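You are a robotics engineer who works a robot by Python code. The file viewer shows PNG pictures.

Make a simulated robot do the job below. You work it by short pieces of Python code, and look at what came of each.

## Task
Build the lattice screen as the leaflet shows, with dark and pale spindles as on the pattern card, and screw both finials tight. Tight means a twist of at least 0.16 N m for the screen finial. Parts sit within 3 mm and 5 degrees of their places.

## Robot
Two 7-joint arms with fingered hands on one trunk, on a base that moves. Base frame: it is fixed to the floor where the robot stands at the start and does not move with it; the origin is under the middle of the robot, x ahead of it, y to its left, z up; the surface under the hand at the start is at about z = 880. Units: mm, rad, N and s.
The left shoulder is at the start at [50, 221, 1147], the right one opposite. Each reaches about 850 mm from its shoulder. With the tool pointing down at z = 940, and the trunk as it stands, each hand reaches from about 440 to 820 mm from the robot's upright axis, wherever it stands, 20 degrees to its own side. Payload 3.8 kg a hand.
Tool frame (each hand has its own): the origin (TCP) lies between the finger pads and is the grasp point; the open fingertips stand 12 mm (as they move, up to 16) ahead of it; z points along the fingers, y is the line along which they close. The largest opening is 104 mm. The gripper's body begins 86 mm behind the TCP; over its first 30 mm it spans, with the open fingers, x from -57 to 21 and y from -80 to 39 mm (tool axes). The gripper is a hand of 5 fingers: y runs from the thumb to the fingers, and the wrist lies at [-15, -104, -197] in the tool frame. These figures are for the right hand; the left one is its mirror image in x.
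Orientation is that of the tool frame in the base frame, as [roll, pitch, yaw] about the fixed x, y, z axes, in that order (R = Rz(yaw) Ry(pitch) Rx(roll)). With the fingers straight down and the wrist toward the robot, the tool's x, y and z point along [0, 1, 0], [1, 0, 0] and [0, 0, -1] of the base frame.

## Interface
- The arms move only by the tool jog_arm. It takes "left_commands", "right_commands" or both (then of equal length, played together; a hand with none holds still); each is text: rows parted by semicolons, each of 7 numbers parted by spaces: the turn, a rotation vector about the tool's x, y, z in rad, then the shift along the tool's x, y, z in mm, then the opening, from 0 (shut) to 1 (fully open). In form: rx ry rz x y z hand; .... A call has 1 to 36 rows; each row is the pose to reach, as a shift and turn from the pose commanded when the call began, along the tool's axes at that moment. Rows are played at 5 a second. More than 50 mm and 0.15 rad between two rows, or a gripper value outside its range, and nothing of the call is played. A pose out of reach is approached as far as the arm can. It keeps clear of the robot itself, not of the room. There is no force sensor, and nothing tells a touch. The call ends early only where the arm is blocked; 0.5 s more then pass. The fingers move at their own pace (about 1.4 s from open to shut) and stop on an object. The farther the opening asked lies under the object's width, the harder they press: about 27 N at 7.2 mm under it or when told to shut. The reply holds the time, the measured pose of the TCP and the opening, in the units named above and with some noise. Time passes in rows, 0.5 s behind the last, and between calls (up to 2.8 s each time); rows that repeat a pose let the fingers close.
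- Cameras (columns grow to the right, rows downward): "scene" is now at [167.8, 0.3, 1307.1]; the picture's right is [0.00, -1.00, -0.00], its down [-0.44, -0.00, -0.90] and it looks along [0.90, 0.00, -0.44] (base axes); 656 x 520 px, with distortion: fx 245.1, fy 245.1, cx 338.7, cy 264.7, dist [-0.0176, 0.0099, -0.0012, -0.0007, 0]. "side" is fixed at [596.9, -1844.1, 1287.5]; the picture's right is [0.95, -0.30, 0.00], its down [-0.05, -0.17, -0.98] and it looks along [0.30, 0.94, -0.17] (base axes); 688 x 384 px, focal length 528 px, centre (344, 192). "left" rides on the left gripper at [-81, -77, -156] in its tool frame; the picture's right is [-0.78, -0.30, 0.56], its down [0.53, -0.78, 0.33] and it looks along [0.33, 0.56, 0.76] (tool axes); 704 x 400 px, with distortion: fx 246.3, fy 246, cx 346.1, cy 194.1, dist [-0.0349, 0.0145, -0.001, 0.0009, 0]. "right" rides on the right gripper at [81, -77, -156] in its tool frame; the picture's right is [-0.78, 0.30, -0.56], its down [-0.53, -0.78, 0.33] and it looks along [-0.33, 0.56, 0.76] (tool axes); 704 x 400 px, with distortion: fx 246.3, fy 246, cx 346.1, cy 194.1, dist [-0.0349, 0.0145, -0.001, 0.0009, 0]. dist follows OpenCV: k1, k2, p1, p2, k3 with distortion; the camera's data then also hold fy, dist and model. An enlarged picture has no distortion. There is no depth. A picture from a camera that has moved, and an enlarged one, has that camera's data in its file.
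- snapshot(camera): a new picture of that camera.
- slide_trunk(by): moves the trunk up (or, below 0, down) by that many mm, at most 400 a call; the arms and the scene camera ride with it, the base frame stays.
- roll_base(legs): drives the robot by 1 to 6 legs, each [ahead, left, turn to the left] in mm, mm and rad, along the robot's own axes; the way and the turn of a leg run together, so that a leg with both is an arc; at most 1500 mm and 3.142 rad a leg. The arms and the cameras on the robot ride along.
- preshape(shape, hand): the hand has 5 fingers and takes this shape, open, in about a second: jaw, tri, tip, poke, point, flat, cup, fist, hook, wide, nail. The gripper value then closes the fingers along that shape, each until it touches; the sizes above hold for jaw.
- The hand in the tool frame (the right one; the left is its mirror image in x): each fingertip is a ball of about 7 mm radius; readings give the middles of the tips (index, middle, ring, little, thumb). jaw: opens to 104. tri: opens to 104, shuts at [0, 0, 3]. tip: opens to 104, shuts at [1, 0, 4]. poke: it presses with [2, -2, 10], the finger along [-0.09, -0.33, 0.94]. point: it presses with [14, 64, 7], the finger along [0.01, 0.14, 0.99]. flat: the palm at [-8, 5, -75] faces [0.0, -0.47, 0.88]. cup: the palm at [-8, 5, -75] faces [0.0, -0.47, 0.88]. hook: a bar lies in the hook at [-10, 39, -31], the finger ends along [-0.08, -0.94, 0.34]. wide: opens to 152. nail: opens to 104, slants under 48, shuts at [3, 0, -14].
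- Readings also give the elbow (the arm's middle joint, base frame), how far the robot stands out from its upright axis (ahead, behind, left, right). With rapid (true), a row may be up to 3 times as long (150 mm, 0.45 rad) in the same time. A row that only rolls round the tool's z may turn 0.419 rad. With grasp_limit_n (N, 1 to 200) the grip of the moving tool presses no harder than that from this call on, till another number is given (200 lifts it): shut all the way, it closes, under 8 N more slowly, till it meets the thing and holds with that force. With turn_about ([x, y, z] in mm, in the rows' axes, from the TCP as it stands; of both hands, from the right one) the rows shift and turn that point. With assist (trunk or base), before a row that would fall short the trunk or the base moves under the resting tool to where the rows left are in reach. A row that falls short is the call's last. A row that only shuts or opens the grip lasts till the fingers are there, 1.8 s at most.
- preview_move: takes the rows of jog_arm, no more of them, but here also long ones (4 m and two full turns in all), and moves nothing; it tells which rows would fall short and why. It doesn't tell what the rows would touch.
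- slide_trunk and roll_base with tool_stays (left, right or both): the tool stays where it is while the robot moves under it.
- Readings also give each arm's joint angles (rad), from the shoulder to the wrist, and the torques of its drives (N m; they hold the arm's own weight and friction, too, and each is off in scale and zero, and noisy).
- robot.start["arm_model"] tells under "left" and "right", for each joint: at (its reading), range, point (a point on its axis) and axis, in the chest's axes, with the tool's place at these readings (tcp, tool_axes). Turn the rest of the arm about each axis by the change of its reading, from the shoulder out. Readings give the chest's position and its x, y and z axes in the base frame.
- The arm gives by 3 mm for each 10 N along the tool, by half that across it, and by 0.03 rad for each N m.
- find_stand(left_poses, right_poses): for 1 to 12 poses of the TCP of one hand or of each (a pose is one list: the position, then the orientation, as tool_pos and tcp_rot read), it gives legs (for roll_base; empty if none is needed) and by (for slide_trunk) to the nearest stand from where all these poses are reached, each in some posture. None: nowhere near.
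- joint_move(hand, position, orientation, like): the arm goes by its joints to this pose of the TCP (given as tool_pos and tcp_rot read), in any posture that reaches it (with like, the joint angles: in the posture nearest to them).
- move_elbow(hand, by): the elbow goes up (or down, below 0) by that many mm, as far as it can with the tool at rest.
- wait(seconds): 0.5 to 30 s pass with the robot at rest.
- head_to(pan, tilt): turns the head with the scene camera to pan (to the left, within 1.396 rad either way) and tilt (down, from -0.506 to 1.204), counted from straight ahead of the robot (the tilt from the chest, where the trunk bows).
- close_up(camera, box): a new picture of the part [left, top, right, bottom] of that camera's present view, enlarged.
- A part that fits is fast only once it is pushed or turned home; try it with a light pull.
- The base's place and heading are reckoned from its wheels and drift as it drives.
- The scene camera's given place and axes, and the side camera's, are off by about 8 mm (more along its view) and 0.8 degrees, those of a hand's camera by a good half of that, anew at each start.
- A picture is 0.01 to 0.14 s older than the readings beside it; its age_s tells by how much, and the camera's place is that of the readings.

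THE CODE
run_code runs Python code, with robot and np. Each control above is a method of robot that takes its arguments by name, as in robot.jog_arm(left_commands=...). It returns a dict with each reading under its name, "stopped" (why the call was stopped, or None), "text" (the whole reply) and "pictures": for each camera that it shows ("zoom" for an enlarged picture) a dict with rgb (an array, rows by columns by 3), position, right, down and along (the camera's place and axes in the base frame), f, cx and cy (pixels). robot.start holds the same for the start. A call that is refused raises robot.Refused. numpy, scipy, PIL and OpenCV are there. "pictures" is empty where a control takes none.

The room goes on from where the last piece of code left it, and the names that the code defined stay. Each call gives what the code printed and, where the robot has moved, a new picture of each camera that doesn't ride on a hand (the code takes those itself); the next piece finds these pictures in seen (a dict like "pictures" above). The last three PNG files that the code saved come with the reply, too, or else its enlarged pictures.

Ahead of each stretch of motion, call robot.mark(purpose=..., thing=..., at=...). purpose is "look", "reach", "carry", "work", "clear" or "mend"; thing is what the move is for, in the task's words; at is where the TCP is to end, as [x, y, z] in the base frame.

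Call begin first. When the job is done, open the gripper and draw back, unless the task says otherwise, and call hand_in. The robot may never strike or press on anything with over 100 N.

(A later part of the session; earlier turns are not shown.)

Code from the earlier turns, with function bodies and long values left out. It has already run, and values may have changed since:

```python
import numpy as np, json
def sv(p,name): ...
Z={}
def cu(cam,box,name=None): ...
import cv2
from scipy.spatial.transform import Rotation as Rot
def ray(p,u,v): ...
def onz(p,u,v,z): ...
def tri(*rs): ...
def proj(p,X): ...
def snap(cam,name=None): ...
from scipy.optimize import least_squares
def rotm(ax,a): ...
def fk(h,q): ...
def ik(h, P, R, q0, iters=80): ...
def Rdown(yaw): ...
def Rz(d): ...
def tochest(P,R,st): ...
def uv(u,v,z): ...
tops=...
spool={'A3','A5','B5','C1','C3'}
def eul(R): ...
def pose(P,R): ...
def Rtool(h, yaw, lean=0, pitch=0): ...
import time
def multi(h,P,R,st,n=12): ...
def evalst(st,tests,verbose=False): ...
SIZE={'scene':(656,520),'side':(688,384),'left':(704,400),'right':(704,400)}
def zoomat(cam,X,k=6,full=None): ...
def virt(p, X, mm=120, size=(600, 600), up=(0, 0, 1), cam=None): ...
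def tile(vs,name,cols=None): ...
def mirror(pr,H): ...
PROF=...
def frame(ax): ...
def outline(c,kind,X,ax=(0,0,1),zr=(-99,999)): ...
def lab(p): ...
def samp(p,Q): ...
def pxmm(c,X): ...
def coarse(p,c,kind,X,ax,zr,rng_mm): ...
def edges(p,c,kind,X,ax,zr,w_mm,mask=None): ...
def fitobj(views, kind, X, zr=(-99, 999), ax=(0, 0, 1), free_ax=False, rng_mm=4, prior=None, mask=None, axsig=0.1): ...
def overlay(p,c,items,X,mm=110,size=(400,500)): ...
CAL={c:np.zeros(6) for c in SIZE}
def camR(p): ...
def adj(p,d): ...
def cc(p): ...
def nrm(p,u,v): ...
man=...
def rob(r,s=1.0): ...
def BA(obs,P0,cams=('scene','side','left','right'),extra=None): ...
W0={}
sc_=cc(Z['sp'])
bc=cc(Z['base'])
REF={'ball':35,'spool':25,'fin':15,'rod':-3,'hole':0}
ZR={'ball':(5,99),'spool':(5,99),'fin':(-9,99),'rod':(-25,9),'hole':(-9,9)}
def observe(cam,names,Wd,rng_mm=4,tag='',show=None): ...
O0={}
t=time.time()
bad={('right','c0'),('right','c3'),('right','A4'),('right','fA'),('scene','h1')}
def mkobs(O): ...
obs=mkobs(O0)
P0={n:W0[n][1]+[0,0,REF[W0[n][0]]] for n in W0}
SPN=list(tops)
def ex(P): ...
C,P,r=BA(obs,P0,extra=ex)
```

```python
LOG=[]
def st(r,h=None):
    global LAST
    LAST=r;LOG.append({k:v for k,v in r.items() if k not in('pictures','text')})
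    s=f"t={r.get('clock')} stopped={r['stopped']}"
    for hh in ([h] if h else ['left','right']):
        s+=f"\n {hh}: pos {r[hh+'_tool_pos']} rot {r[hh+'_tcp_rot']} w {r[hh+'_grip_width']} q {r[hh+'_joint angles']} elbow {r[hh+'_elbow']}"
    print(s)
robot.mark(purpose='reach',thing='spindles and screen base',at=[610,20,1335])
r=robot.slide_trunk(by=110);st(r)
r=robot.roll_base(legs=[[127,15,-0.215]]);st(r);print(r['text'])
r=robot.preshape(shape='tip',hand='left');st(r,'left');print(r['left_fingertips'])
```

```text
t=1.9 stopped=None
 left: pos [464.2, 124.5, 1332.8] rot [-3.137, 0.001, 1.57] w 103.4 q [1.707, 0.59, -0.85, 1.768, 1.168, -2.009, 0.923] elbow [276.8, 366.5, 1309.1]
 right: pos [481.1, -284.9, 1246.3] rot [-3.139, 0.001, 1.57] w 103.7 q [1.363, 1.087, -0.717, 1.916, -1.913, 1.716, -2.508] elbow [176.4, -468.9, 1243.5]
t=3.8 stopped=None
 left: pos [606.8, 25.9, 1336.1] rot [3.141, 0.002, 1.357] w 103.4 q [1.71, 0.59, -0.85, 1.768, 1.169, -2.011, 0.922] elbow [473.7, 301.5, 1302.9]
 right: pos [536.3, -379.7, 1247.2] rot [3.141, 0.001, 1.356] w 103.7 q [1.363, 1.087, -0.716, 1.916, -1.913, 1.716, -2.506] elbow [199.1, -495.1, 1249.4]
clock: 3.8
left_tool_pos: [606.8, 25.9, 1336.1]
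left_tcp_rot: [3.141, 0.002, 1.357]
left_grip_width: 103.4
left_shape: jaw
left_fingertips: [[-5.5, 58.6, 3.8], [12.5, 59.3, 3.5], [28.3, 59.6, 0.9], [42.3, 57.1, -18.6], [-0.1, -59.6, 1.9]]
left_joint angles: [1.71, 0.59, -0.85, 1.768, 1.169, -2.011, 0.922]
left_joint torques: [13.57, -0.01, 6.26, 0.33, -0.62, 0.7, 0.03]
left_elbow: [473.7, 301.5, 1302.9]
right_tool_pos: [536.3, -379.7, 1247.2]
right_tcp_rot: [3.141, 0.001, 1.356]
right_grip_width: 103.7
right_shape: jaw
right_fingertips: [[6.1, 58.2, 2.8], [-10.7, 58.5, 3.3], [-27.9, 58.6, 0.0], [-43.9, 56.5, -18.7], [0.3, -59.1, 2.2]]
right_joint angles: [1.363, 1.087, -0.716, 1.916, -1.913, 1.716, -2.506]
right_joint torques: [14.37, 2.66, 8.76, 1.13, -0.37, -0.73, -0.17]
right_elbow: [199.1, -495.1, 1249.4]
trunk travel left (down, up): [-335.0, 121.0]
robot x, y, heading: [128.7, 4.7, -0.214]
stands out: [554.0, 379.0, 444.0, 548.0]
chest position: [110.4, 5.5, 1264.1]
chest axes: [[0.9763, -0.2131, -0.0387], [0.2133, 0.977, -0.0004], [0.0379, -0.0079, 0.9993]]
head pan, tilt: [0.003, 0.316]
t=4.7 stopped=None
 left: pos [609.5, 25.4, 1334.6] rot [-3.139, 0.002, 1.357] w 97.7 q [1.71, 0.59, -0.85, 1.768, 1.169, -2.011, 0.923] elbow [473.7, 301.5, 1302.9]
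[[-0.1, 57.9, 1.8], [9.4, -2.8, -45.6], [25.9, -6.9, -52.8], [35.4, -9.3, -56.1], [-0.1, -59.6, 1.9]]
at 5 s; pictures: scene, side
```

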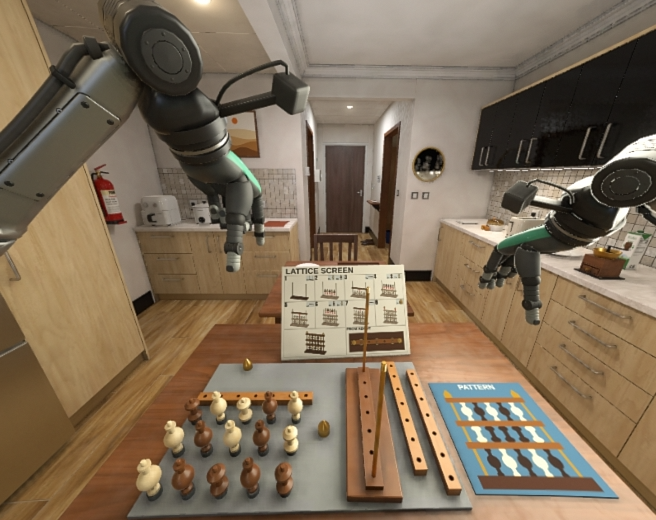

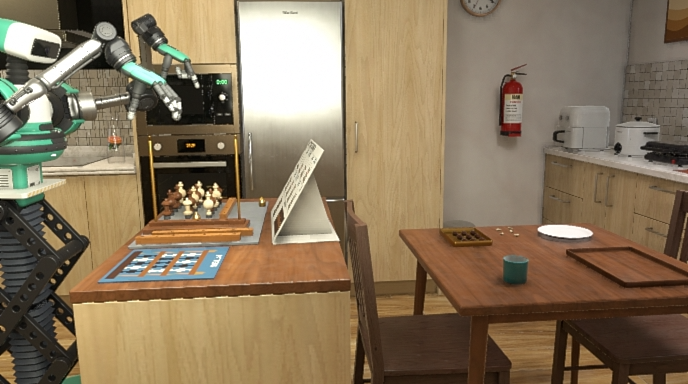

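```python
print(r['text'])
vs=[]
for cam in ('scene','side','right'):
    X=np.array([575,50,1420.]);f_=snap(cam)
    vs.append(virt(zoomat(cam,X,k={'scene':2,'side':5,'right':2}[cam]),X,330,(530,600)))
tile(vs,'a')
snap('left','b')
for cam in SIZE:
    p=snap(cam);print(cam,p['position'],p['along'])
```

```text
clock: 4.7
left_tool_pos: [609.5, 25.4, 1334.6]
left_tcp_rot: [-3.139, 0.002, 1.357]
left_grip_width: 97.7
left_shape: tip
left_fingertips: [[-0.1, 57.9, 1.8], [9.4, -2.8, -45.6], [25.9, -6.9, -52.8], [35.4, -9.3, -56.1], [-0.1, -59.6, 1.9]]
left_joint angles: [1.71, 0.59, -0.85, 1.768, 1.169, -2.011, 0.923]
left_joint torques: [14.62, -0.71, 6.28, -0.02, -0.52, 0.55, -0.05]
left_elbow: [473.7, 301.5, 1302.9]
right_tool_pos: [538.2, -381.2, 1244.6]
right_tcp_rot: [-3.139, -0.001, 1.357]
right_grip_width: 103.7
right_shape: jaw
right_fingertips: [[6.1, 58.2, 2.8], [-10.7, 58.5, 3.3], [-27.9, 58.6, 0.0], [-43.9, 56.5, -18.7], [0.3, -59.1, 2.2]]
right_joint angles: [1.363, 1.087, -0.716, 1.916, -1.913, 1.716, -2.506]
right_joint torques: [14.87, 1.96, 8.84, 0.95, -0.28, -0.66, -0.27]
right_elbow: [199.1, -495.1, 1249.4]
trunk travel left (down, up): [-335.0, 121.0]
robot x, y, heading: [128.7, 4.7, -0.214]
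stands out: [557.0, 379.0, 443.0, 549.0]
chest position: [113.4, 5.2, 1264.4]
chest axes: [[0.9763, -0.2126, -0.0409], [0.2128, 0.9771, 0.0001], [0.04, -0.0088, 0.9992]]
head pan, tilt: [0.003, 0.316]
scene [ 249.2  -25.  1433.9] [ 0.92 -0.2  -0.35]
side [  596.9 -1844.1  1287.5] [ 0.3   0.94 -0.17]
left [ 515.6  -37.1 1491.3] [ 0.61  0.21 -0.76]
right [ 480.4 -285.2 1401. ] [ 0.47 -0.44 -0.76]
at 15 s; pictures: a.png, b.png
```

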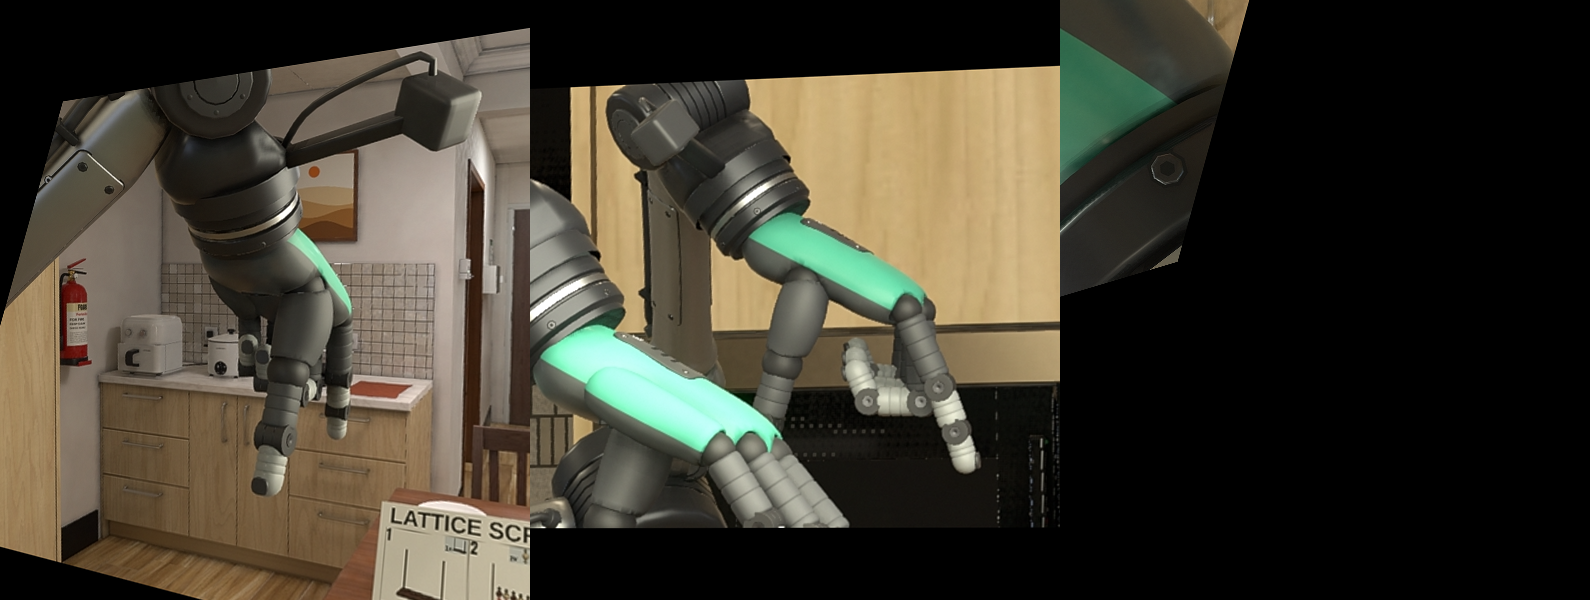

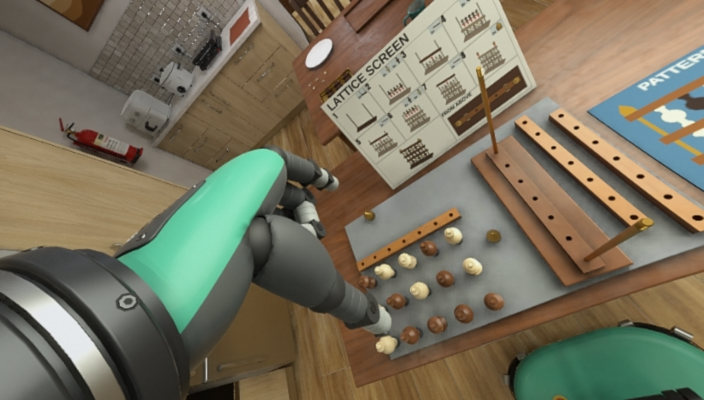

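```python
SHOTS=[]  # dict(cam, stand, pose picture, pts in W, rays)
def addshot(O,stand,Wd,bad=(),minfrac=0.55,name=''):
    O=[o for o in O if o['name'] not in bad and o['inl']>=minfrac*max(o['n'],55 if o['kind']=='hole' else 90)]
    s=dict(name=name,cam=O[0]['z']['cam'],stand=stand,R=camR(O[0]['z']),p=np.array(O[0]['z']['position'],float),names=[o['name'] for o in O],
       X=np.array([Wd[o['name']][1]+[0,0,REF[o['kind']]] for o in O]),a=np.array([o['a'] for o in O]),w=np.array([{'hole':6,'spool':5,'ball':3,'fin':3,'rod':2}[o['kind']] for o in O],float))
    SHOTS.append(s);return s
for c in ('scene','left','right'): addshot(O0[c],0,W0,[n for cc_,n in bad if cc_==c],name='start')
G={0:np.zeros(4),1:np.zeros(4)}
C0=np.array([640,-100,900.])
def gapp(g,X): return (np.array(X)-C0)@rotm([0,0,1],g[3]/1000).T+C0+g[:3]
def solve(verbose=True):
    cams=['scene','left','right'];stands=sorted(set(s['stand'] for s in SHOTS));ns=len(SHOTS)
    pr=np.array([[5,5,8,10,10,10] if c=='scene' else [2.6,2.6,4,4.5,4.5,4.5] for c in cams],float)
    def unpack(x):
        C=x[:18].reshape(3,6);gz=x[18];g=x[19:19+3*len(stands)].reshape(-1,3);N=x[19+3*len(stands):].reshape(-1,6)
        return C,{k:np.array([g[i,0],g[i,1],gz,g[i,2]]) for i,k in enumerate(stands)},N
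    def res(x,det=False):
        C,Gs,N=unpack(x);r=[];d=[]
        for s,n in zip(SHOTS,N):
            c=C[cams.index(s['cam'])]+n
            a=(gapp(Gs[s['stand']],s['X'])-s['p'])@s['R']-c[:3];a=a@Rot.from_rotvec(c[3:]/1000).as_matrix()
            e=np.cross(a,s['a']);d.append(np.linalg.norm(e,axis=1));r.append(rob((e*s['w'][:,None]).ravel()))
        if det: return d
        return np.concatenate(r+[(C/pr).ravel(),(N/np.array([.45,.45,.45,1.5,1.5,1.5])).ravel()])
    x0=np.r_[np.concatenate([CAL[c] for c in cams]),G[1][2],np.concatenate([G[k][[0,1,3]] for k in stands]),np.concatenate([s.get('noise',np.zeros(6)) for s in SHOTS])]
    s=least_squares(res,x0,max_nfev=40);C,Gs,N=unpack(s.x);d=res(s.x,True)
    sd=np.sqrt(np.diag(np.linalg.inv(s.jac.T@s.jac)))
    for i,c in enumerate(cams): CAL[c]=C[i]
    G.update(Gs)
    for sh,n in zip(SHOTS,N): sh['noise']=n
    if verbose:
        for i,c in enumerate(cams): print(c,C[i],'sd',sd[6*i:6*i+6])
        print('G',Gs,'sd z',round(sd[18],2),sd[19:19+3*len(stands)])
        for sh,n,dd in list(zip(SHOTS,N,d))[-verbose:]: print(sh['name'],sh['cam'],len(dd),'noise',n,'res',round(float(np.median(dd)),2),'max',sh['names'][dd.argmax()],round(float(dd.max()),2))
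def world(k=None): return {n:(kd,gapp(G[STAND if k is None else k],X)) for n,(kd,X) in W0.items()}
STAND=1
keep=[n for n in W0 if n not in('fA','fB')]
O1={}
O1['scene']=observe('scene',keep,world(),9,show='a')
addshot(O1['scene'],1,W0,['h1'],name='s1');solve(9)
```

```text
scene [ 0.72 -6.28 -4.83  3.75 19.59  0.73] sd [1.98 1.94 2.37 1.12 3.12 1.64]
left [ 0.29  0.88 -2.38  1.22 -4.34  2.16] sd [1.85 1.83 2.39 2.17 1.76 2.55]
right [-1.01 -0.42  5.13 -1.35 -0.74 -5.07] sd [1.85 1.85 2.38 2.26 1.78 2.58]
G {0: array([ 0.24, -0.04,  0.  , -0.04]), 1: array([-2.15, -1.05,  0.  , -2.26])} sd z 2.21 [2.02 1.98 3.07 2.16 2.18 3.69]
start scene 40 noise [ 0.01  0.01  0.01 -0.23  0.47 -0.06] res 0.04 max C4 0.29
start left 35 noise [ 0.01  0.03 -0.03  0.14 -0.48  0.24] res 0.04 max C2 0.16
start right 25 noise [-0.03 -0.01  0.06 -0.15 -0.08 -0.56] res 0.02 max C4 0.19
s1 scene 37 noise [-0.   -0.06 -0.02  0.31 -0.03  0.07] res 0.07 max rn 0.23
at 36 s; pictures: a.png
```

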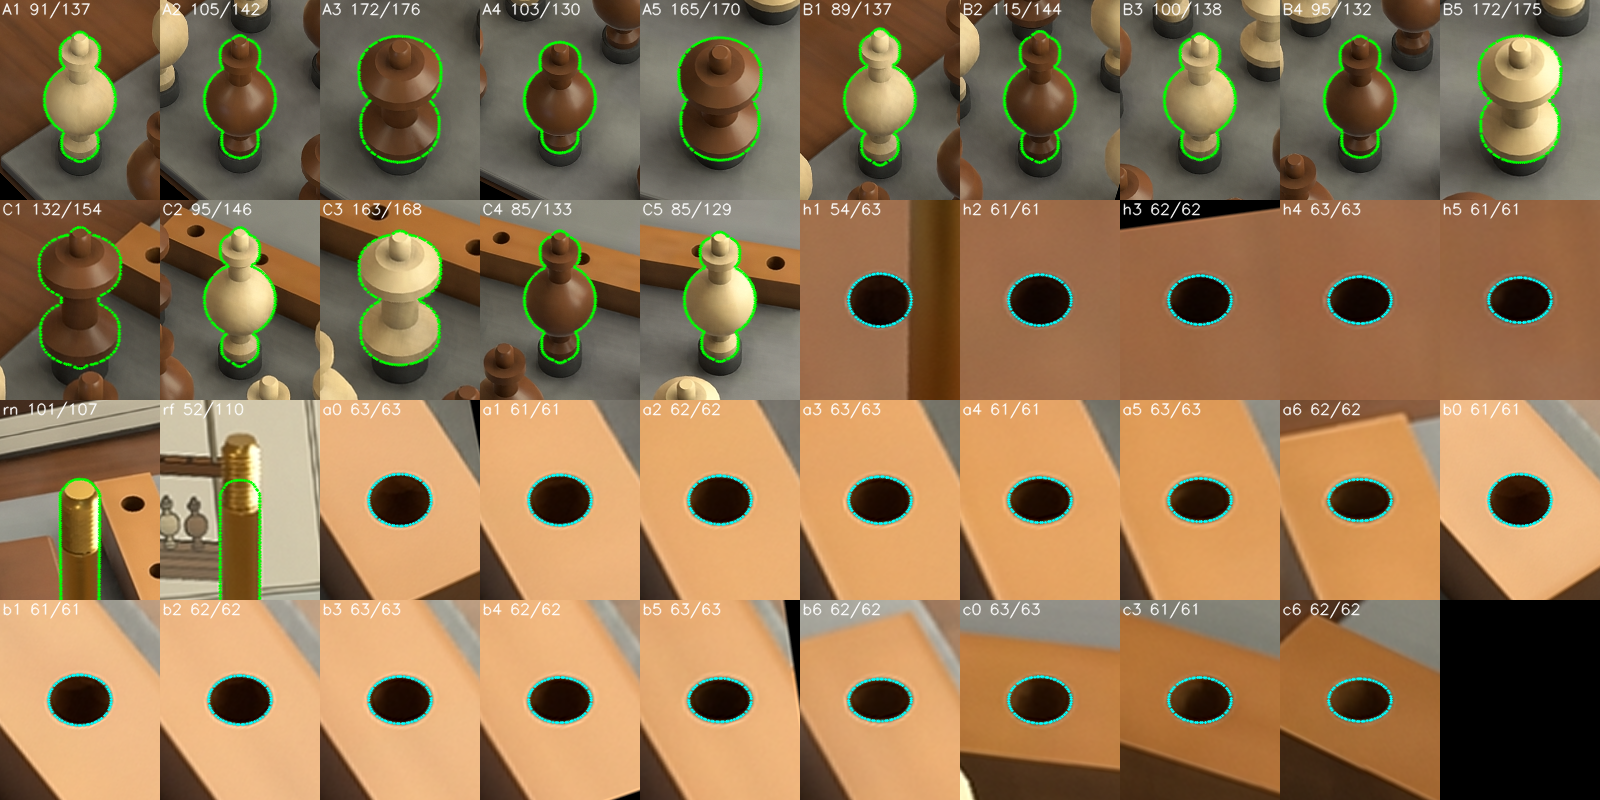

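```python
O1['left']=observe('left',[n for n in keep if n not in('A1','C1','B1')],world(),4,show='a')
O1['right']=observe('right',keep,world(),4,show='b')
addshot(O1['left'],1,W0,name='s1');addshot(O1['right'],1,W0,name='s1');solve(9)
# profile residuals
rows={'ball':[],'spool':[]}
for O in (O0['scene'],O1['scene'],O0['left'],O0['right'],O0['side'][:3]):
    for o in O:
        if o['kind'] in rows:
            c=cc(o['z']);X=c['position']+camR(c)@o['a']*np.linalg.norm(W0[o['name']][1]+[0,0,REF[o['kind']]]-c['position'])-[0,0,REF[o['kind']]]
            Pm,N,E=edges(o['z'],c,o['kind'],X,(0,0,1),(5,99),0.9);d=((E-proj(c,Pm@frame((0,0,1)).T+X))*N).sum(1)/pxmm(c,X)
            rows[o['kind']]+=list(zip(Pm[:,2],d))
for k in rows:
    a=np.array(rows[k]);print(k,[(int(z),round(float(np.median(a[np.abs(a[:,0]-z)<1,1])),2)) for z in range(5,80,2) if (np.abs(a[:,0]-z)<1).sum()>15])
```

```text
scene [ 0.67 -6.53 -5.11  3.73 19.54  0.71] sd [1.95 1.9  2.29 1.12 2.9  1.58]
left [ 0.29  0.54 -2.57  1.68 -5.91  2.77] sd [1.82 1.8  2.34 1.93 1.46 2.38]
right [-1.2  -0.44  4.76 -1.37 -1.28 -5.21] sd [1.82 1.83 2.34 2.03 1.5  2.42]
G {0: array([ 0.18, -0.01,  0.33, -0.15]), 1: array([-2.41, -0.89,  0.33, -2.06])} sd z 2.14 [2.01 1.97 3.05 2.03 1.89 3.01]
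start scene 40 noise [-0.01 -0.01  0.09 -0.19  0.59  0.01] res 0.04 max C4 0.29
start left 35 noise [-0.12  0.26 -0.17 -0.34  0.92 -0.25] res 0.03 max C2 0.18
start right 25 noise [ 0.22 -0.06  0.12 -0.14  0.61 -0.34] res 0.02 max C4 0.18
s1 scene 37 noise [ 0.01 -0.05 -0.1   0.28 -0.15  0.  ] res 0.07 max rn 0.24
s1 left 36 noise [ 0.12 -0.25  0.13  0.52 -1.58  0.56] res 0.07 max rf 1.74
s1 right 21 noise [-0.26  0.05 -0.06 -0.01 -0.75 -0.24] res 0.06 max rf 0.95
ball [(5, 0.02), (13, -0.1), (23, 0.38), (25, 0.32), (27, 0.07), (29, 0.2), (31, 0.34), (33, 0.19), (35, 0.1), (37, 0.33), (39, 0.57), (41, 0.45), (43, 0.43), (45, 0.84), (47, 0.91), (55, 0.05), (57, -0.01), (59, -0.11), (65, -0.14), (67, -0.09), (69, -0.05), (77, 0.09), (79, 0.18)]
spool [(5, -0.07), (7, -0.12), (9, -0.07), (11, -0.15), (21, 0.02), (23, -0.03), (25, -0.07), (27, -0.04), (29, 0.01), (39, -0.15), (41, -0.09), (43, -0.06), (45, -0.07), (47, -0.18), (57, -0.02), (59, -0.09)]
at 63 s; pictures: a.png, b.png
```

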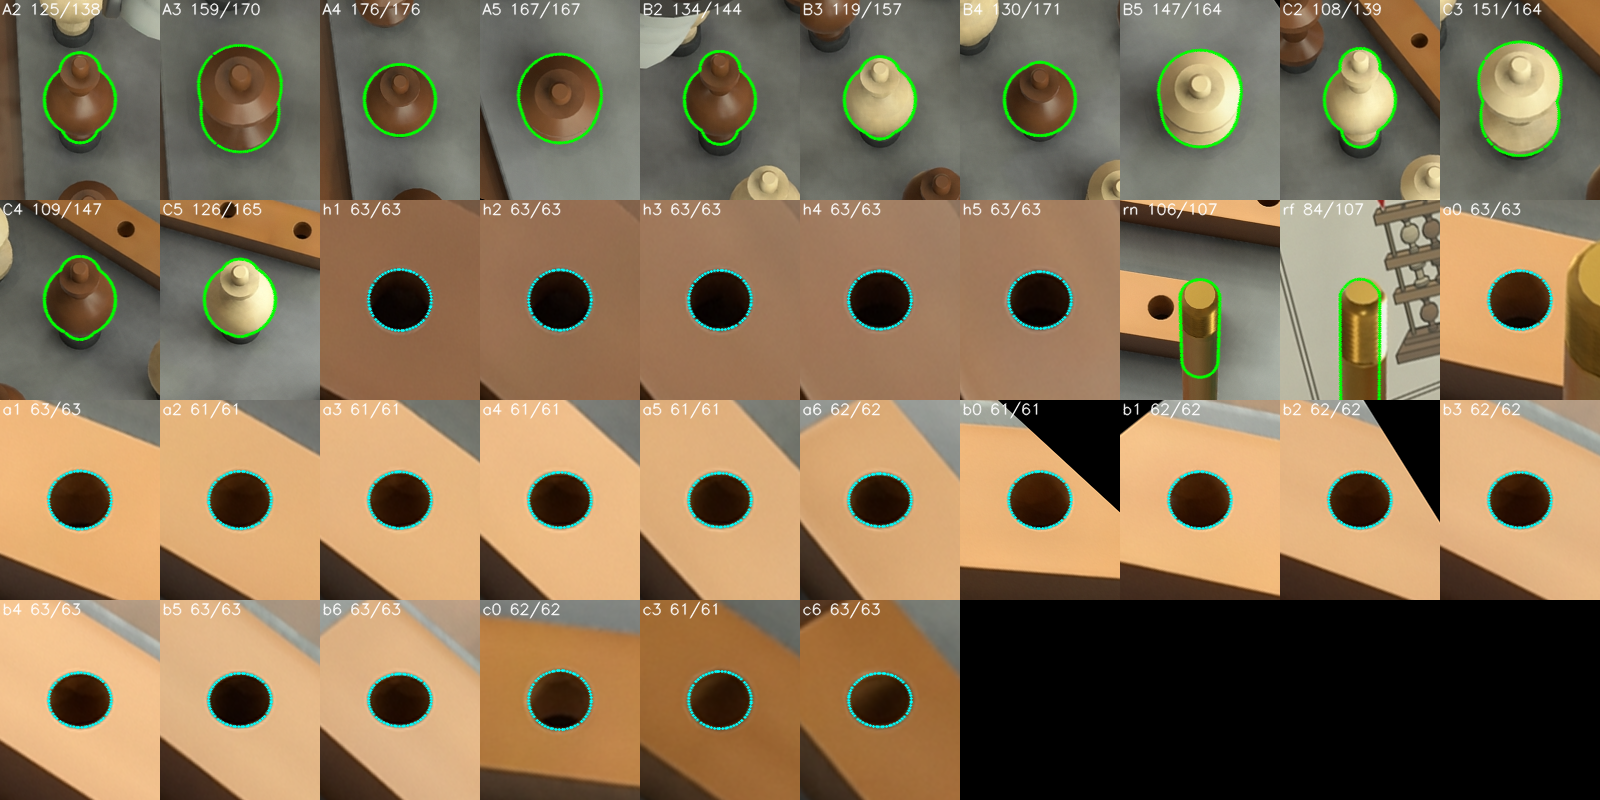

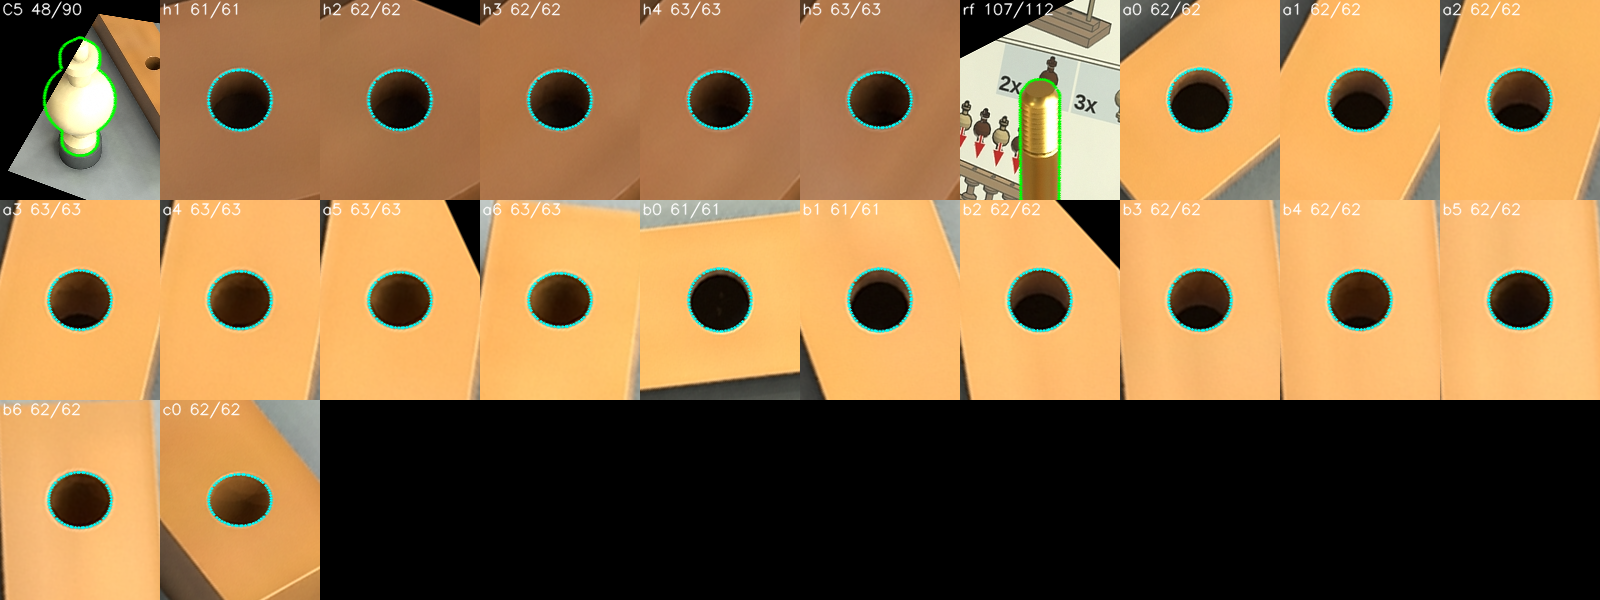

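```python
PROF['ball']=mirror([(-9,2.9),(-7.3,4),(0,4),(0,9),(5,9),(8.5,5.5),(17.5,5.5)]+[(35-18.4*np.cos(a),17.0*np.sin(a)) for a in np.radians(np.arange(25,90,5))],70)
hs=np.array([W0['h%d'%i][1] for i in range(1,6)]);d_=np.polyfit(np.arange(-2,3),hs,1);EU0=d_[0].copy();EU0[2]=0;EU0/=np.linalg.norm(EU0);HC0=d_[1]
W0['rn']=('rod',HC0-128*EU0+[0,0,262.6]);W0['rf']=('rod',HC0+128*EU0+[0,0,262.6])
for s in SHOTS:
    for i,n in enumerate(s['names']):
        if n in('rn','rf'): s['X'][i]=W0[n][1]+[0,0,REF['rod']];s['w'][i]=0.7
solve(9)
def rp(r,h): return np.array(r[h+'_tool_pos'],float),Rot.from_euler('xyz',r[h+'_tcp_rot']).as_matrix()
EST={'left':[np.array([608.6,25.5,1335.2]),Rdown(-12.27)],'right':[np.array([537.5,-380.6,1245.5]),Rdown(-12.27)]}
OPEN={'left':1.0,'right':1.0}
def rv(R): return Rot.from_matrix(R).as_rotvec()
def plan(h,wps,vmax=200,wmax=0.62,acc=450,start=None):
    """wps: dicts P,R,o(pening),r(blend radius),v(speed cap of the leg to it). Returns poses at 5 Hz."""
    P0_,R0_=start or EST[h];K=260.
    Ps=[P0_]+[np.array(w['P'],float) for w in wps];Rs=[R0_];os=[OPEN[h]]
    for w in wps: Rs.append(w.get('R',Rs[-1]));os.append(w.get('o',os[-1]))
    Xs=np.array([np.r_[p,K*rv(R@R0_.T),o*1e-3] for p,R,o in zip(Ps,Rs,os)]);vs=[w.get('v',vmax) for w in wps]
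    Ls=np.maximum(np.linalg.norm(np.diff(Xs,axis=0),axis=1),1e-6);pts=[Xs[0]];cap=[vs[0]]
    def add(fn,L,vf):
        n=max(2,int(L/0.5))
        for t in np.arange(1,n+1)/n: pts.append(fn(t));cap.append(vf(t))
    cur=Xs[0]
    for i in range(1,len(Xs)):
        if i<len(Xs)-1:
            r=wps[i-1].get('r',25);ra=min(r,np.linalg.norm(Xs[i]-cur),Ls[i-1]*(0.5 if i>1 else 0.7));rb=min(r*2,Ls[i]*0.5)
            a=Xs[i]+(Xs[i-1]-Xs[i])*ra/Ls[i-1];b=Xs[i]+(Xs[i+1]-Xs[i])*rb/Ls[i]
            add(lambda t:cur+(a-cur)*t,np.linalg.norm(a-cur),lambda t:vs[i-1])
            add(lambda t:(1-t)**2*a+2*t*(1-t)*Xs[i]+t*t*b,ra+rb,lambda t:vs[i-1]*(1-t)+vs[i]*t);cur=b
        else: add(lambda t:cur+(Xs[i]-cur)*t,np.linalg.norm(Xs[i]-cur),lambda t:vs[i-1])
    pts=np.array(pts);v=np.array(cap,float);dd=np.diff(pts,axis=0);ds=np.maximum(np.linalg.norm(dd,axis=1),1e-9)
    v[1:]=np.minimum(v[1:],wmax*K*ds/np.maximum(np.linalg.norm(dd[:,3:6],axis=1),1e-12));v[0]=v[-1]=4
    for i in range(1,len(v)): v[i]=min(v[i],np.sqrt(v[i-1]**2+2*acc*ds[i-1]))
    for i in range(len(v)-2,-1,-1): v[i]=min(v[i],np.sqrt(v[i+1]**2+2*acc*0.7*ds[i]))
    T=np.r_[0,np.cumsum(ds/((v[1:]+v[:-1])/2))];n=max(1,int(np.ceil(T[-1]/0.2)));out=[]
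    for t in np.arange(1,n+1)/n*T[-1]:
        x=np.array([np.interp(t,T,pts[:,k]) for k in range(7)])
        out.append((x[:3],Rot.from_rotvec(x[3:6]/K).as_matrix()@R0_,float(np.clip(x[6]*1e3,0,1))))
    return out
def rowstr(h,path):
    P0_,R0_=EST[h]
    return '; '.join(' '.join(f'{x:.5f}' for x in rv(R0_.T@R))+' '+' '.join(f'{x:.2f}' for x in R0_.T@(P-P0_))+f' {o:.3f}' for P,R,o in path)
def go(h,path,**kw):
    r=robot.jog_arm(**{h+'_commands':rowstr(h,path)},**kw);st(r,h)
    P,R=rp(r,h);EST[h]=[path[-1][0].copy(),path[-1][1].copy()];OPEN[h]=path[-1][2]
    print('  rows',len(path),'meas-est',P-EST[h][0],rv(R@EST[h][1].T)*1000,'tips',r[h+'_fingertips'][0],r[h+'_fingertips'][4])
    if r['stopped'] or np.linalg.norm(P-EST[h][0])>6: print(r['text'][:600]);EST[h]=[P,R]
    return r
def seg(a,b,r0,r1,n=4): return [np.r_[np.array(a)+(np.array(b)-np.array(a))*t,r0+(r1-r0)*t] for t in np.linspace(0,1,n)]
def handsph(h,o,shape='tip'):
    w=o*104/2+7;S=seg([0,w,4],[-6,30+0.25*w,-40],7.5,9,6)+seg([-6,30+0.25*w,-40],[-12,26,-85],9,12)+seg([0,-w,3],[-4,-30-0.3*w,-52],7.5,12,6)+seg([-4,-30-0.3*w,-52],[-8,-35,-96],13,16)
    for x in (12,28,44):
        if shape=='tip': S+=seg([x,-4,-33],[x,35,-33],8,9)+seg([x,35,-33],[x+2,26,-85],9,12)
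        else: S+=seg([x,w,4 if x<40 else -14],[x,33+0.3*w,-40],7.5,9,6)+seg([x,33+0.3*w,-40],[x+2,26,-85],9,12)
    for x in (-6,18,40): S+=seg([x,20,-88],[x,-45,-122],16,19,5)
    S+=seg([15,-54,-143],[15,-104,-197],40,47,3)+seg([-25,-80,-160],[-86,-85,-167],12,14,3)+[np.array([-86,-85,-167,30])]
    S=np.array(S)
    if h=='right': S[:,0]*=-1
    return S
ALIVE={n:None for n in SPN};PLACED={}
def obstacles(skip=()):
    Wd=world();Ob=[]
    for n in('rn','rf'):
        if n not in skip: Ob+=[(n,np.r_[Wd[n][1]-[0,0,z],4]) for z in np.arange(3,262,6)]
    for n,X in [(n,Wd[n][1]) for n in ALIVE]+[(n,gapp(G[STAND],X)) for n,X in PLACED.items()]:
        if n in skip: continue
        for z,r in ([(75,4.5),(67,9.5),(58,6),(35,18),(3,10)] if W0[n][0]=='ball' else [(55,4.5),(42,15),(25,7),(8,15)]): Ob.append((n,np.r_[X+[0,0,z],r]))
    for n in('fA','fB'):
        if n not in skip and n in Wd: Ob+=[(n,np.r_[Wd[n][1]+[0,0,12],15]),(n,np.r_[Wd[n][1]+[0,0,30],7])]
    return [o[0] for o in Ob],np.array([o[1] for o in Ob])
def check(h,path,skip=(),held=None,shape='tip',arm=True):
    names,Ob=obstacles(skip);best={};prev=(EST[h][0],EST[h][1],OPEN[h]);q=np.array(LAST[h+'_joint angles']);RC=np.array(LAST['chest axes']).T;pc=np.array(LAST['chest position']);mm=9;me=0
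    for i,cur in enumerate(path):
        extra=[]
        if arm:
            q,e,m,pts=ik(h,RC.T@(cur[0]-pc),RC.T@cur[1],q,16);mm=min(mm,m);me=max(me,e);extra=seg(RC@pts[5]+pc,RC@pts[3]+pc,45,52,8)
        for t in (0.25,0.5,0.75,1):
            P=prev[0]+(cur[0]-prev[0])*t;R=Rot.from_rotvec(rv(cur[1]@prev[1].T)*t).as_matrix()@prev[1];S=handsph(h,prev[2]+(cur[2]-prev[2])*t,shape)
            if held is not None: S=np.vstack([S,held])
            S=np.c_[S[:,:3]@R.T+P,S[:,3]]
            if t==1 and extra: S=np.vstack([S,extra])
            D=np.linalg.norm(S[:,None,:3]-Ob[None,:,:3],axis=2)-S[:,None,3]-Ob[None,:,3]
            for j in np.where(D.min(0)<40)[0]:
                d=D[:,j].min()
                if d<best.get(names[j],(99,))[0]: best[names[j]]=(round(float(d),1),i,int(D[:,j].argmin()))
        prev=cur
    print('  clear',sorted(best.items(),key=lambda x:x[1])[:5],'joint margin',round(float(mm),2),'ikerr',round(float(me),1),'rows',len(path))
    return min([b[0] for b in best.values()]+[99])
EU=rotm([0,0,1],G[1][3]/1000)@EU0;EV=np.cross([0,0,1],EU);EZ=np.array([0,0,1.]);YAW=np.degrees(np.arctan2(EU[1],EU[0]));print(YAW)
GH={'ball':67.5,'spool':42.4}
TIP=np.array([0,0,4.])
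Wd=world();Rg=Rtool('left',YAW-90,33);Pg=Wd['C4'][1]+[0,0,67.5]-Rg@TIP
path=plan('left',[dict(P=Pg+[-20,40,170],R=Rg,o=0.34,r=80),dict(P=Pg+[0,0,40])])
check('left',path)
print(robot.preview_move(left_commands=rowstr('left',path))['text'])
print(Pg)
```

```text
scene [ 0.69 -6.55 -5.21  3.65 19.53  0.71] sd [1.95 1.9  2.3  1.13 2.91 1.59]
left [ 0.22  0.54 -2.6   1.54 -5.72  2.81] sd [1.82 1.81 2.34 1.93 1.46 2.39]
right [-1.09 -0.49  4.7  -1.63 -1.5  -5.32] sd [1.82 1.83 2.34 2.06 1.52 2.43]
G {0: array([ 0.13, -0.01,  0.35, -0.14]), 1: array([-2.61, -0.86,  0.35, -2.06])} sd z 2.14 [2.01 1.97 3.05 2.03 1.89 3.01]
start scene 40 noise [-0.   -0.01  0.13 -0.15  0.57  0.02] res 0.04 max rf 0.5
start left 35 noise [-0.07  0.27 -0.17 -0.25  0.8  -0.28] res 0.04 max C2 0.18
start right 25 noise [ 0.16 -0.05  0.13 -0.02  0.76 -0.31] res 0.02 max rn 0.74
s1 scene 37 noise [ 0.01 -0.05 -0.15  0.23 -0.13  0.  ] res 0.07 max rn 0.19
s1 left 36 noise [ 0.08 -0.25  0.14  0.42 -1.44  0.59] res 0.07 max rf 0.81
s1 right 21 noise [-0.19  0.03 -0.07 -0.16 -0.93 -0.28] res 0.05 max rf 0.5
-14.379272779051847
  clear [('C4', (28.8, 18, 0)), ('C5', (35.4, 18, 0))] joint margin 0.25 ikerr 0.0 rows 19
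every row is in reach
left fingertips at the last pose, as now bent (base frame): [[672.0, -24.0, 1012.0], [669.0, 40.0, 1058.0], [679.0, 42.0, 1074.0], [685.0, 43.0, 1085.0], [702.0, 91.0, 1012.0]]
[685.93  33.7  973.48]
at 65 s; pictures: scene, side
```

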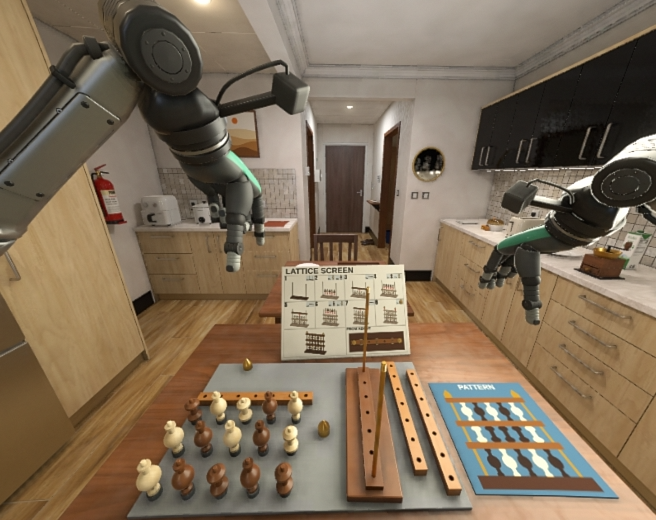

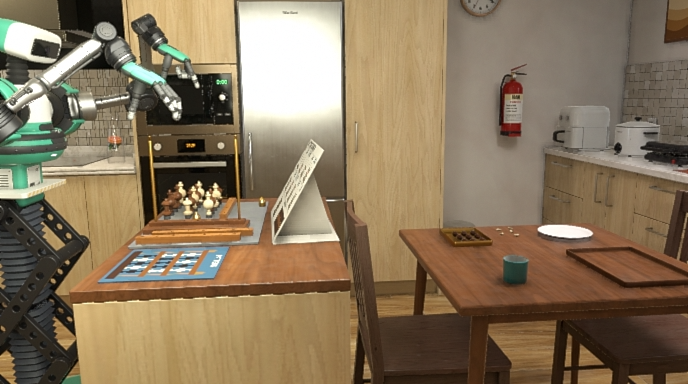

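```python
robot.mark(purpose='reach',thing='dark ball spindle',at=[float(x) for x in Pg])
r=go('left',path)
snap('left','b')
O=observe('left',[n for n in keep if n not in('rn','rf')],world(),5,show='a')
```

```text
t=70.0 stopped=None
 left: pos [686.5, 32.1, 1013.0] rot [-3.141, -0.573, -0.252] w 34.2 q [1.021, 0.988, -1.063, 1.792, 1.538, -0.838, -1.19] elbow [403.1, 402.0, 1176.8]
  rows 19 meas-est [ 0.57 -1.6  -0.48] [ 1.22  2.74 -0.71] tips [0.1, 25.1, 4.6] [-0.1, -26.0, 3.1]
at 70 s; pictures: scene, side, b.png, a.png
```

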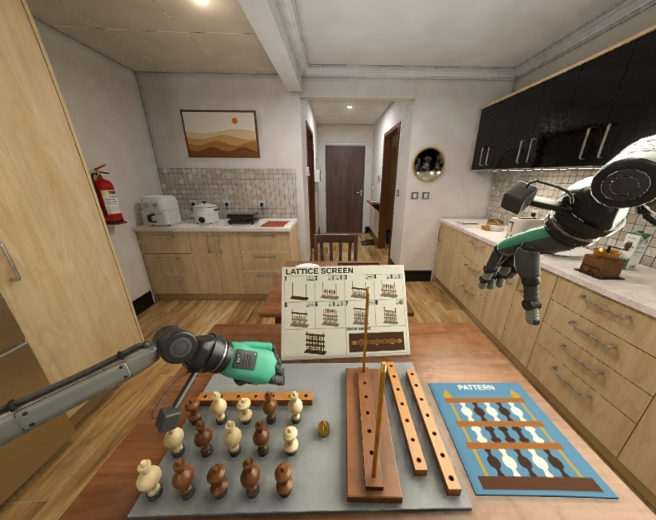

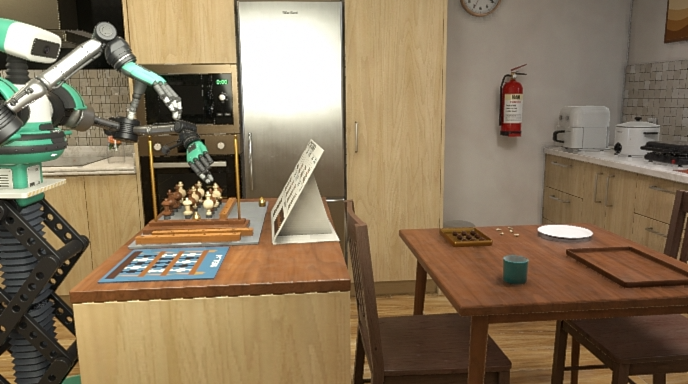

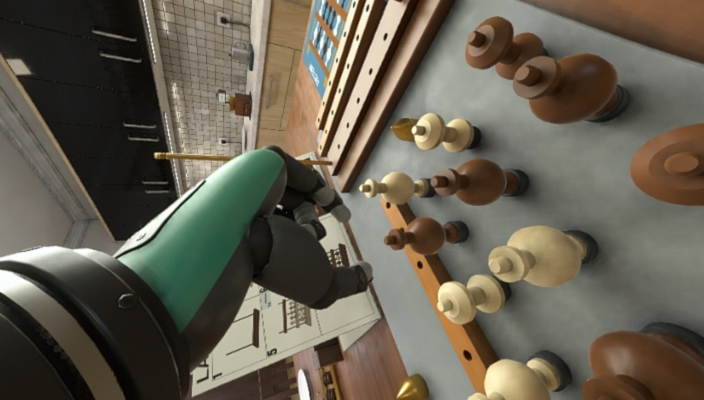

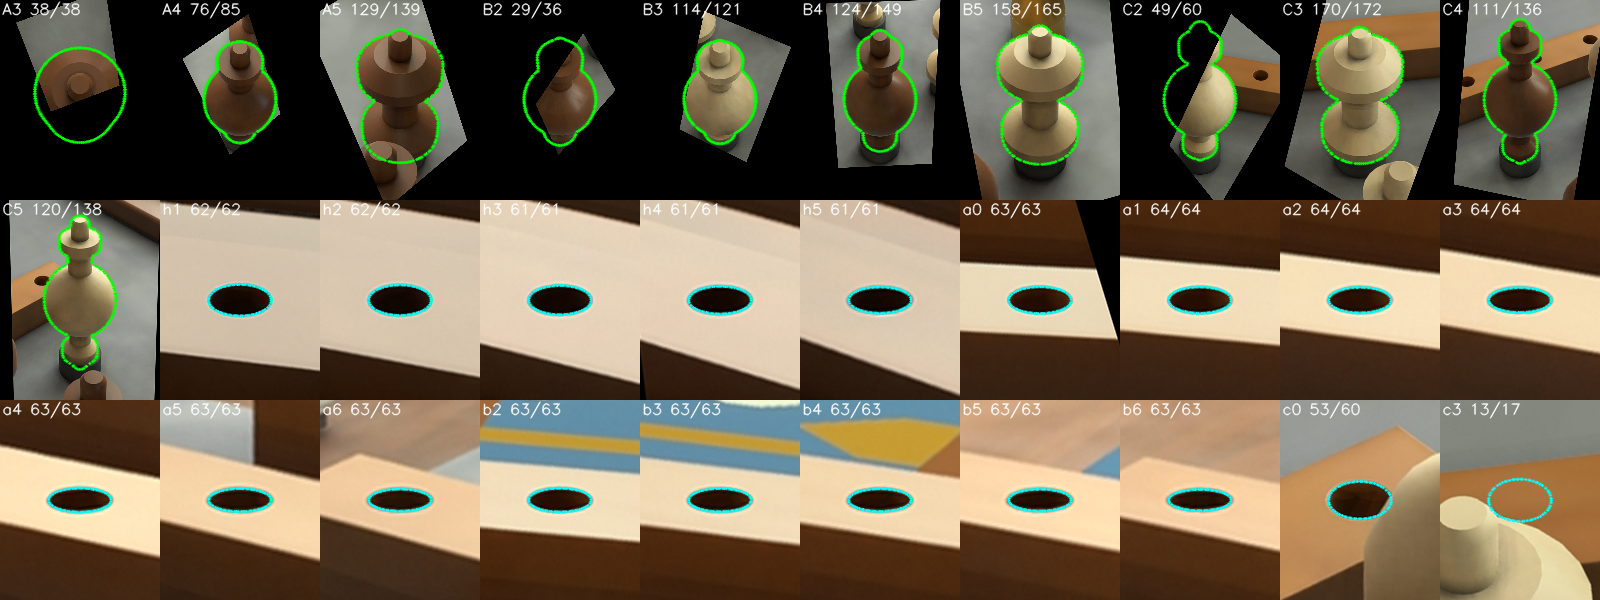

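```python
addshot(O,1,W0,['A3','B2','C2','c3'],name='pre1');solve(4)
def tipsview(h,cams,X=None,mm=110,name='a',items=(),size=(500,560)):
    P,R=rp(LAST,h);T=np.array(LAST[h+'_fingertips'])[[0,4]]@R.T+P;X=T.mean(0) if X is None else X;ims=[]
    for cam in cams:
        z=zoomat(cam,X,k=3.5 if cam==h else 6);c=cc(z);v=virt(z,X,mm,size,cam=c);im=v['rgb'].copy()
        for t_ in T:
            q=proj(v,t_);cv2.circle(im,(int(q[0]*16),int(q[1]*16)),int(7*pxmm(v,t_)*16),(255,0,0),1,cv2.LINE_AA,4)
        for kind,Xo,ax in items:
            Pm,N=outline(v,kind,np.array(Xo,float),ax)
            for q in proj(v,Pm@frame(ax).T+Xo): cv2.circle(im,(int(q[0]*16),int(q[1]*16)),12,(0,255,0),-1,cv2.LINE_AA,4)
        ims.append(im)
    tile(ims,name)
Wd=world()
tipsview('left',['left','scene','side'],X=Wd['C4'][1]+[0,0,85],items=[('ball',Wd['C4'][1],(0,0,1))])
```

```text
scene [-1.84 -6.08 -3.56  3.64 19.94  0.9 ] sd [1.09 1.69 1.44 1.13 2.27 1.38]
left [-1.56  1.08 -0.26  1.74 -5.72  3.53] sd [1.44 0.55 1.71 1.7  1.01 1.64]
right [-3.17 -2.28  5.42 -1.76 -1.4  -4.9 ] sd [0.85 0.99 2.11 1.77 1.38 1.96]
G {0: array([ 1.39,  2.27, -0.74, -0.67]), 1: array([-0.79,  1.2 , -0.74, -2.46])} sd z 2.03 [0.89 0.89 2.32 0.7  0.83 2.21]
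s1 scene 37 noise [-0.01  0.   -0.15  0.19 -0.18 -0.04] res 0.07 max rn 0.18
s1 left 36 noise [ 0.14 -0.23  0.2   0.37 -1.29  0.22] res 0.07 max rf 0.81
s1 right 21 noise [-0.23 -0.   -0.06 -0.1  -0.95 -0.27] res 0.06 max rf 0.47
pre1 left 26 noise [-0.2  -0.04 -0.08  0.06 -0.36  0.73] res 0.07 max B3 0.26
at 70 s; pictures: a.png
```

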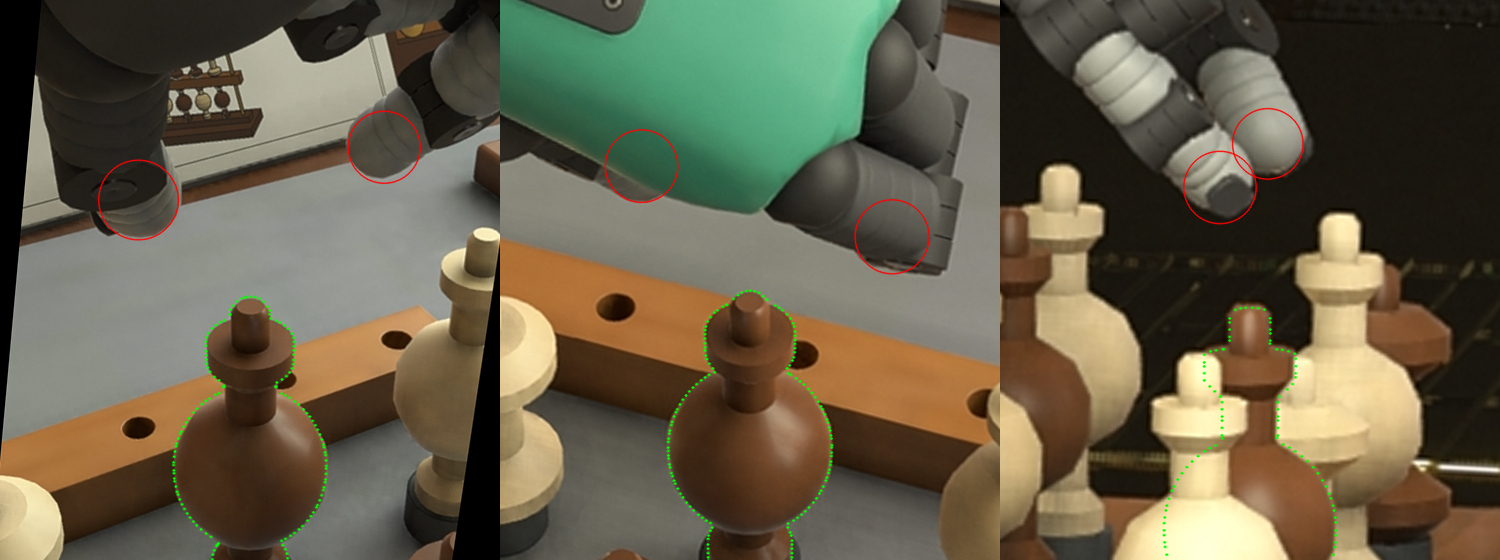

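```python
def solve(verbose=True):
    cams=['scene','left','right'];stands=sorted(set(s['stand'] for s in SHOTS))
    pr=np.array([[5,5,8,10,10,10] if c=='scene' else [2.6,2.6,4,4.5,4.5,4.5] for c in cams],float)
    def unpack(x):
        C=x[:18].reshape(3,6);gz=x[18];g=x[19:19+3*len(stands)].reshape(-1,3);N=x[19+3*len(stands):].reshape(-1,6)
        return C,{k:np.array([g[i,0],g[i,1],gz,g[i,2]]) for i,k in enumerate(stands)},N
    def res(x,det=False):
        C,Gs,N=unpack(x);r=[];d=[]
        for s,n in zip(SHOTS,N):
            c=C[cams.index(s['cam'])]+n
            a=(gapp(Gs[s['stand']],s['X'])-s['p'])@s['R']-c[:3];a=a@Rot.from_rotvec(c[3:]/1000).as_matrix()
            e=np.cross(a,s['a']);d.append(np.linalg.norm(e,axis=1));r.append(rob((e*s['w'][:,None]).ravel()))
        if det: return d
        return np.concatenate(r+[(C/pr).ravel(),(N/np.array([.45,.45,.45,1.5,1.5,1.5])).ravel(),[(x[18]+1.5)/0.5]])
    x0=np.r_[np.concatenate([CAL[c] for c in cams]),G[1][2],np.concatenate([G[k][[0,1,3]] for k in stands]),np.concatenate([s.get('noise',np.zeros(6)) for s in SHOTS])]
    s=least_squares(res,x0,max_nfev=40);C,Gs,N=unpack(s.x);d=res(s.x,True)
    for i,c in enumerate(cams): CAL[c]=C[i]
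    G.update(Gs)
    for sh,n in zip(SHOTS,N): sh['noise']=n
    if verbose:
        print({c:CAL[c] for c in cams},'G',Gs)
        for sh,n,dd in list(zip(SHOTS,N,d))[-verbose:]: print(sh['name'],sh['cam'],len(dd),'noise',n,'res',round(float(np.median(dd)),2),'max',sh['names'][dd.argmax()],round(float(dd.max()),2))
solve(1)
# camera in tool, from pairs of readings
pairs=[(rp(robot.start,'left'),Z['L0'],1),(rp(robot.start,'right'),Z['R0'],-1),(rp(LAST,'left'),O[0]['z'],1)]
for (P_,R_),z,s in pairs:
    M=np.diag([s,1,1]);print(M@R_.T@(z['position']-P_),(M@R_.T@camR(z)).T.ravel()*100)
for i in range(3): print(snap('left')['position'],robot.close_up(camera='left',box=[0,0,117,67])['pictures']['zoom']['position'])
print(O[0]['z']['position'],O[-1]['z']['position'])
```

```text
{'scene': array([-1.65, -5.51, -3.1 ,  3.63, 19.96,  0.9 ]), 'left': array([-1.07,  1.07,  0.32,  1.75, -5.72,  3.55]), 'right': array([-3.36, -2.09,  6.12, -1.77, -1.39, -4.89])} G {0: array([ 1.56,  2.08, -1.46, -0.68]), 1: array([-0.62,  0.96, -1.46, -2.49])}
pre1 left 26 noise [-0.19 -0.04 -0.08  0.07 -0.36  0.73] res 0.07 max C5 0.26
[ -80.8   -77.58 -155.51] [-77.52 -29.61  55.81  53.55 -77.65  33.19  33.51  55.62  76.05]
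[ -81.97  -76.97 -154.57] [ 77.58  29.57 -55.74  53.49 -77.68  33.23  33.47  55.6   76.08]
[ -81.78  -77.38 -155.42] [-77.62 -29.55  55.69  53.45 -77.7   33.27  33.44  55.59  76.1 ]
[ 557.6  145.1 1099.3] [ 557.6  145.1 1099.3]
[ 557.6  145.1 1099.3] [ 557.6  145.1 1099.3]
[ 557.6  145.1 1099.3] [ 557.6  145.1 1099.3]
[ 557.6  145.1 1099.3] [ 557.6  145.1 1099.3]
at 70 s; pictures: 190_zoom.png, 192_zoom.png, 194_zoom.png
```

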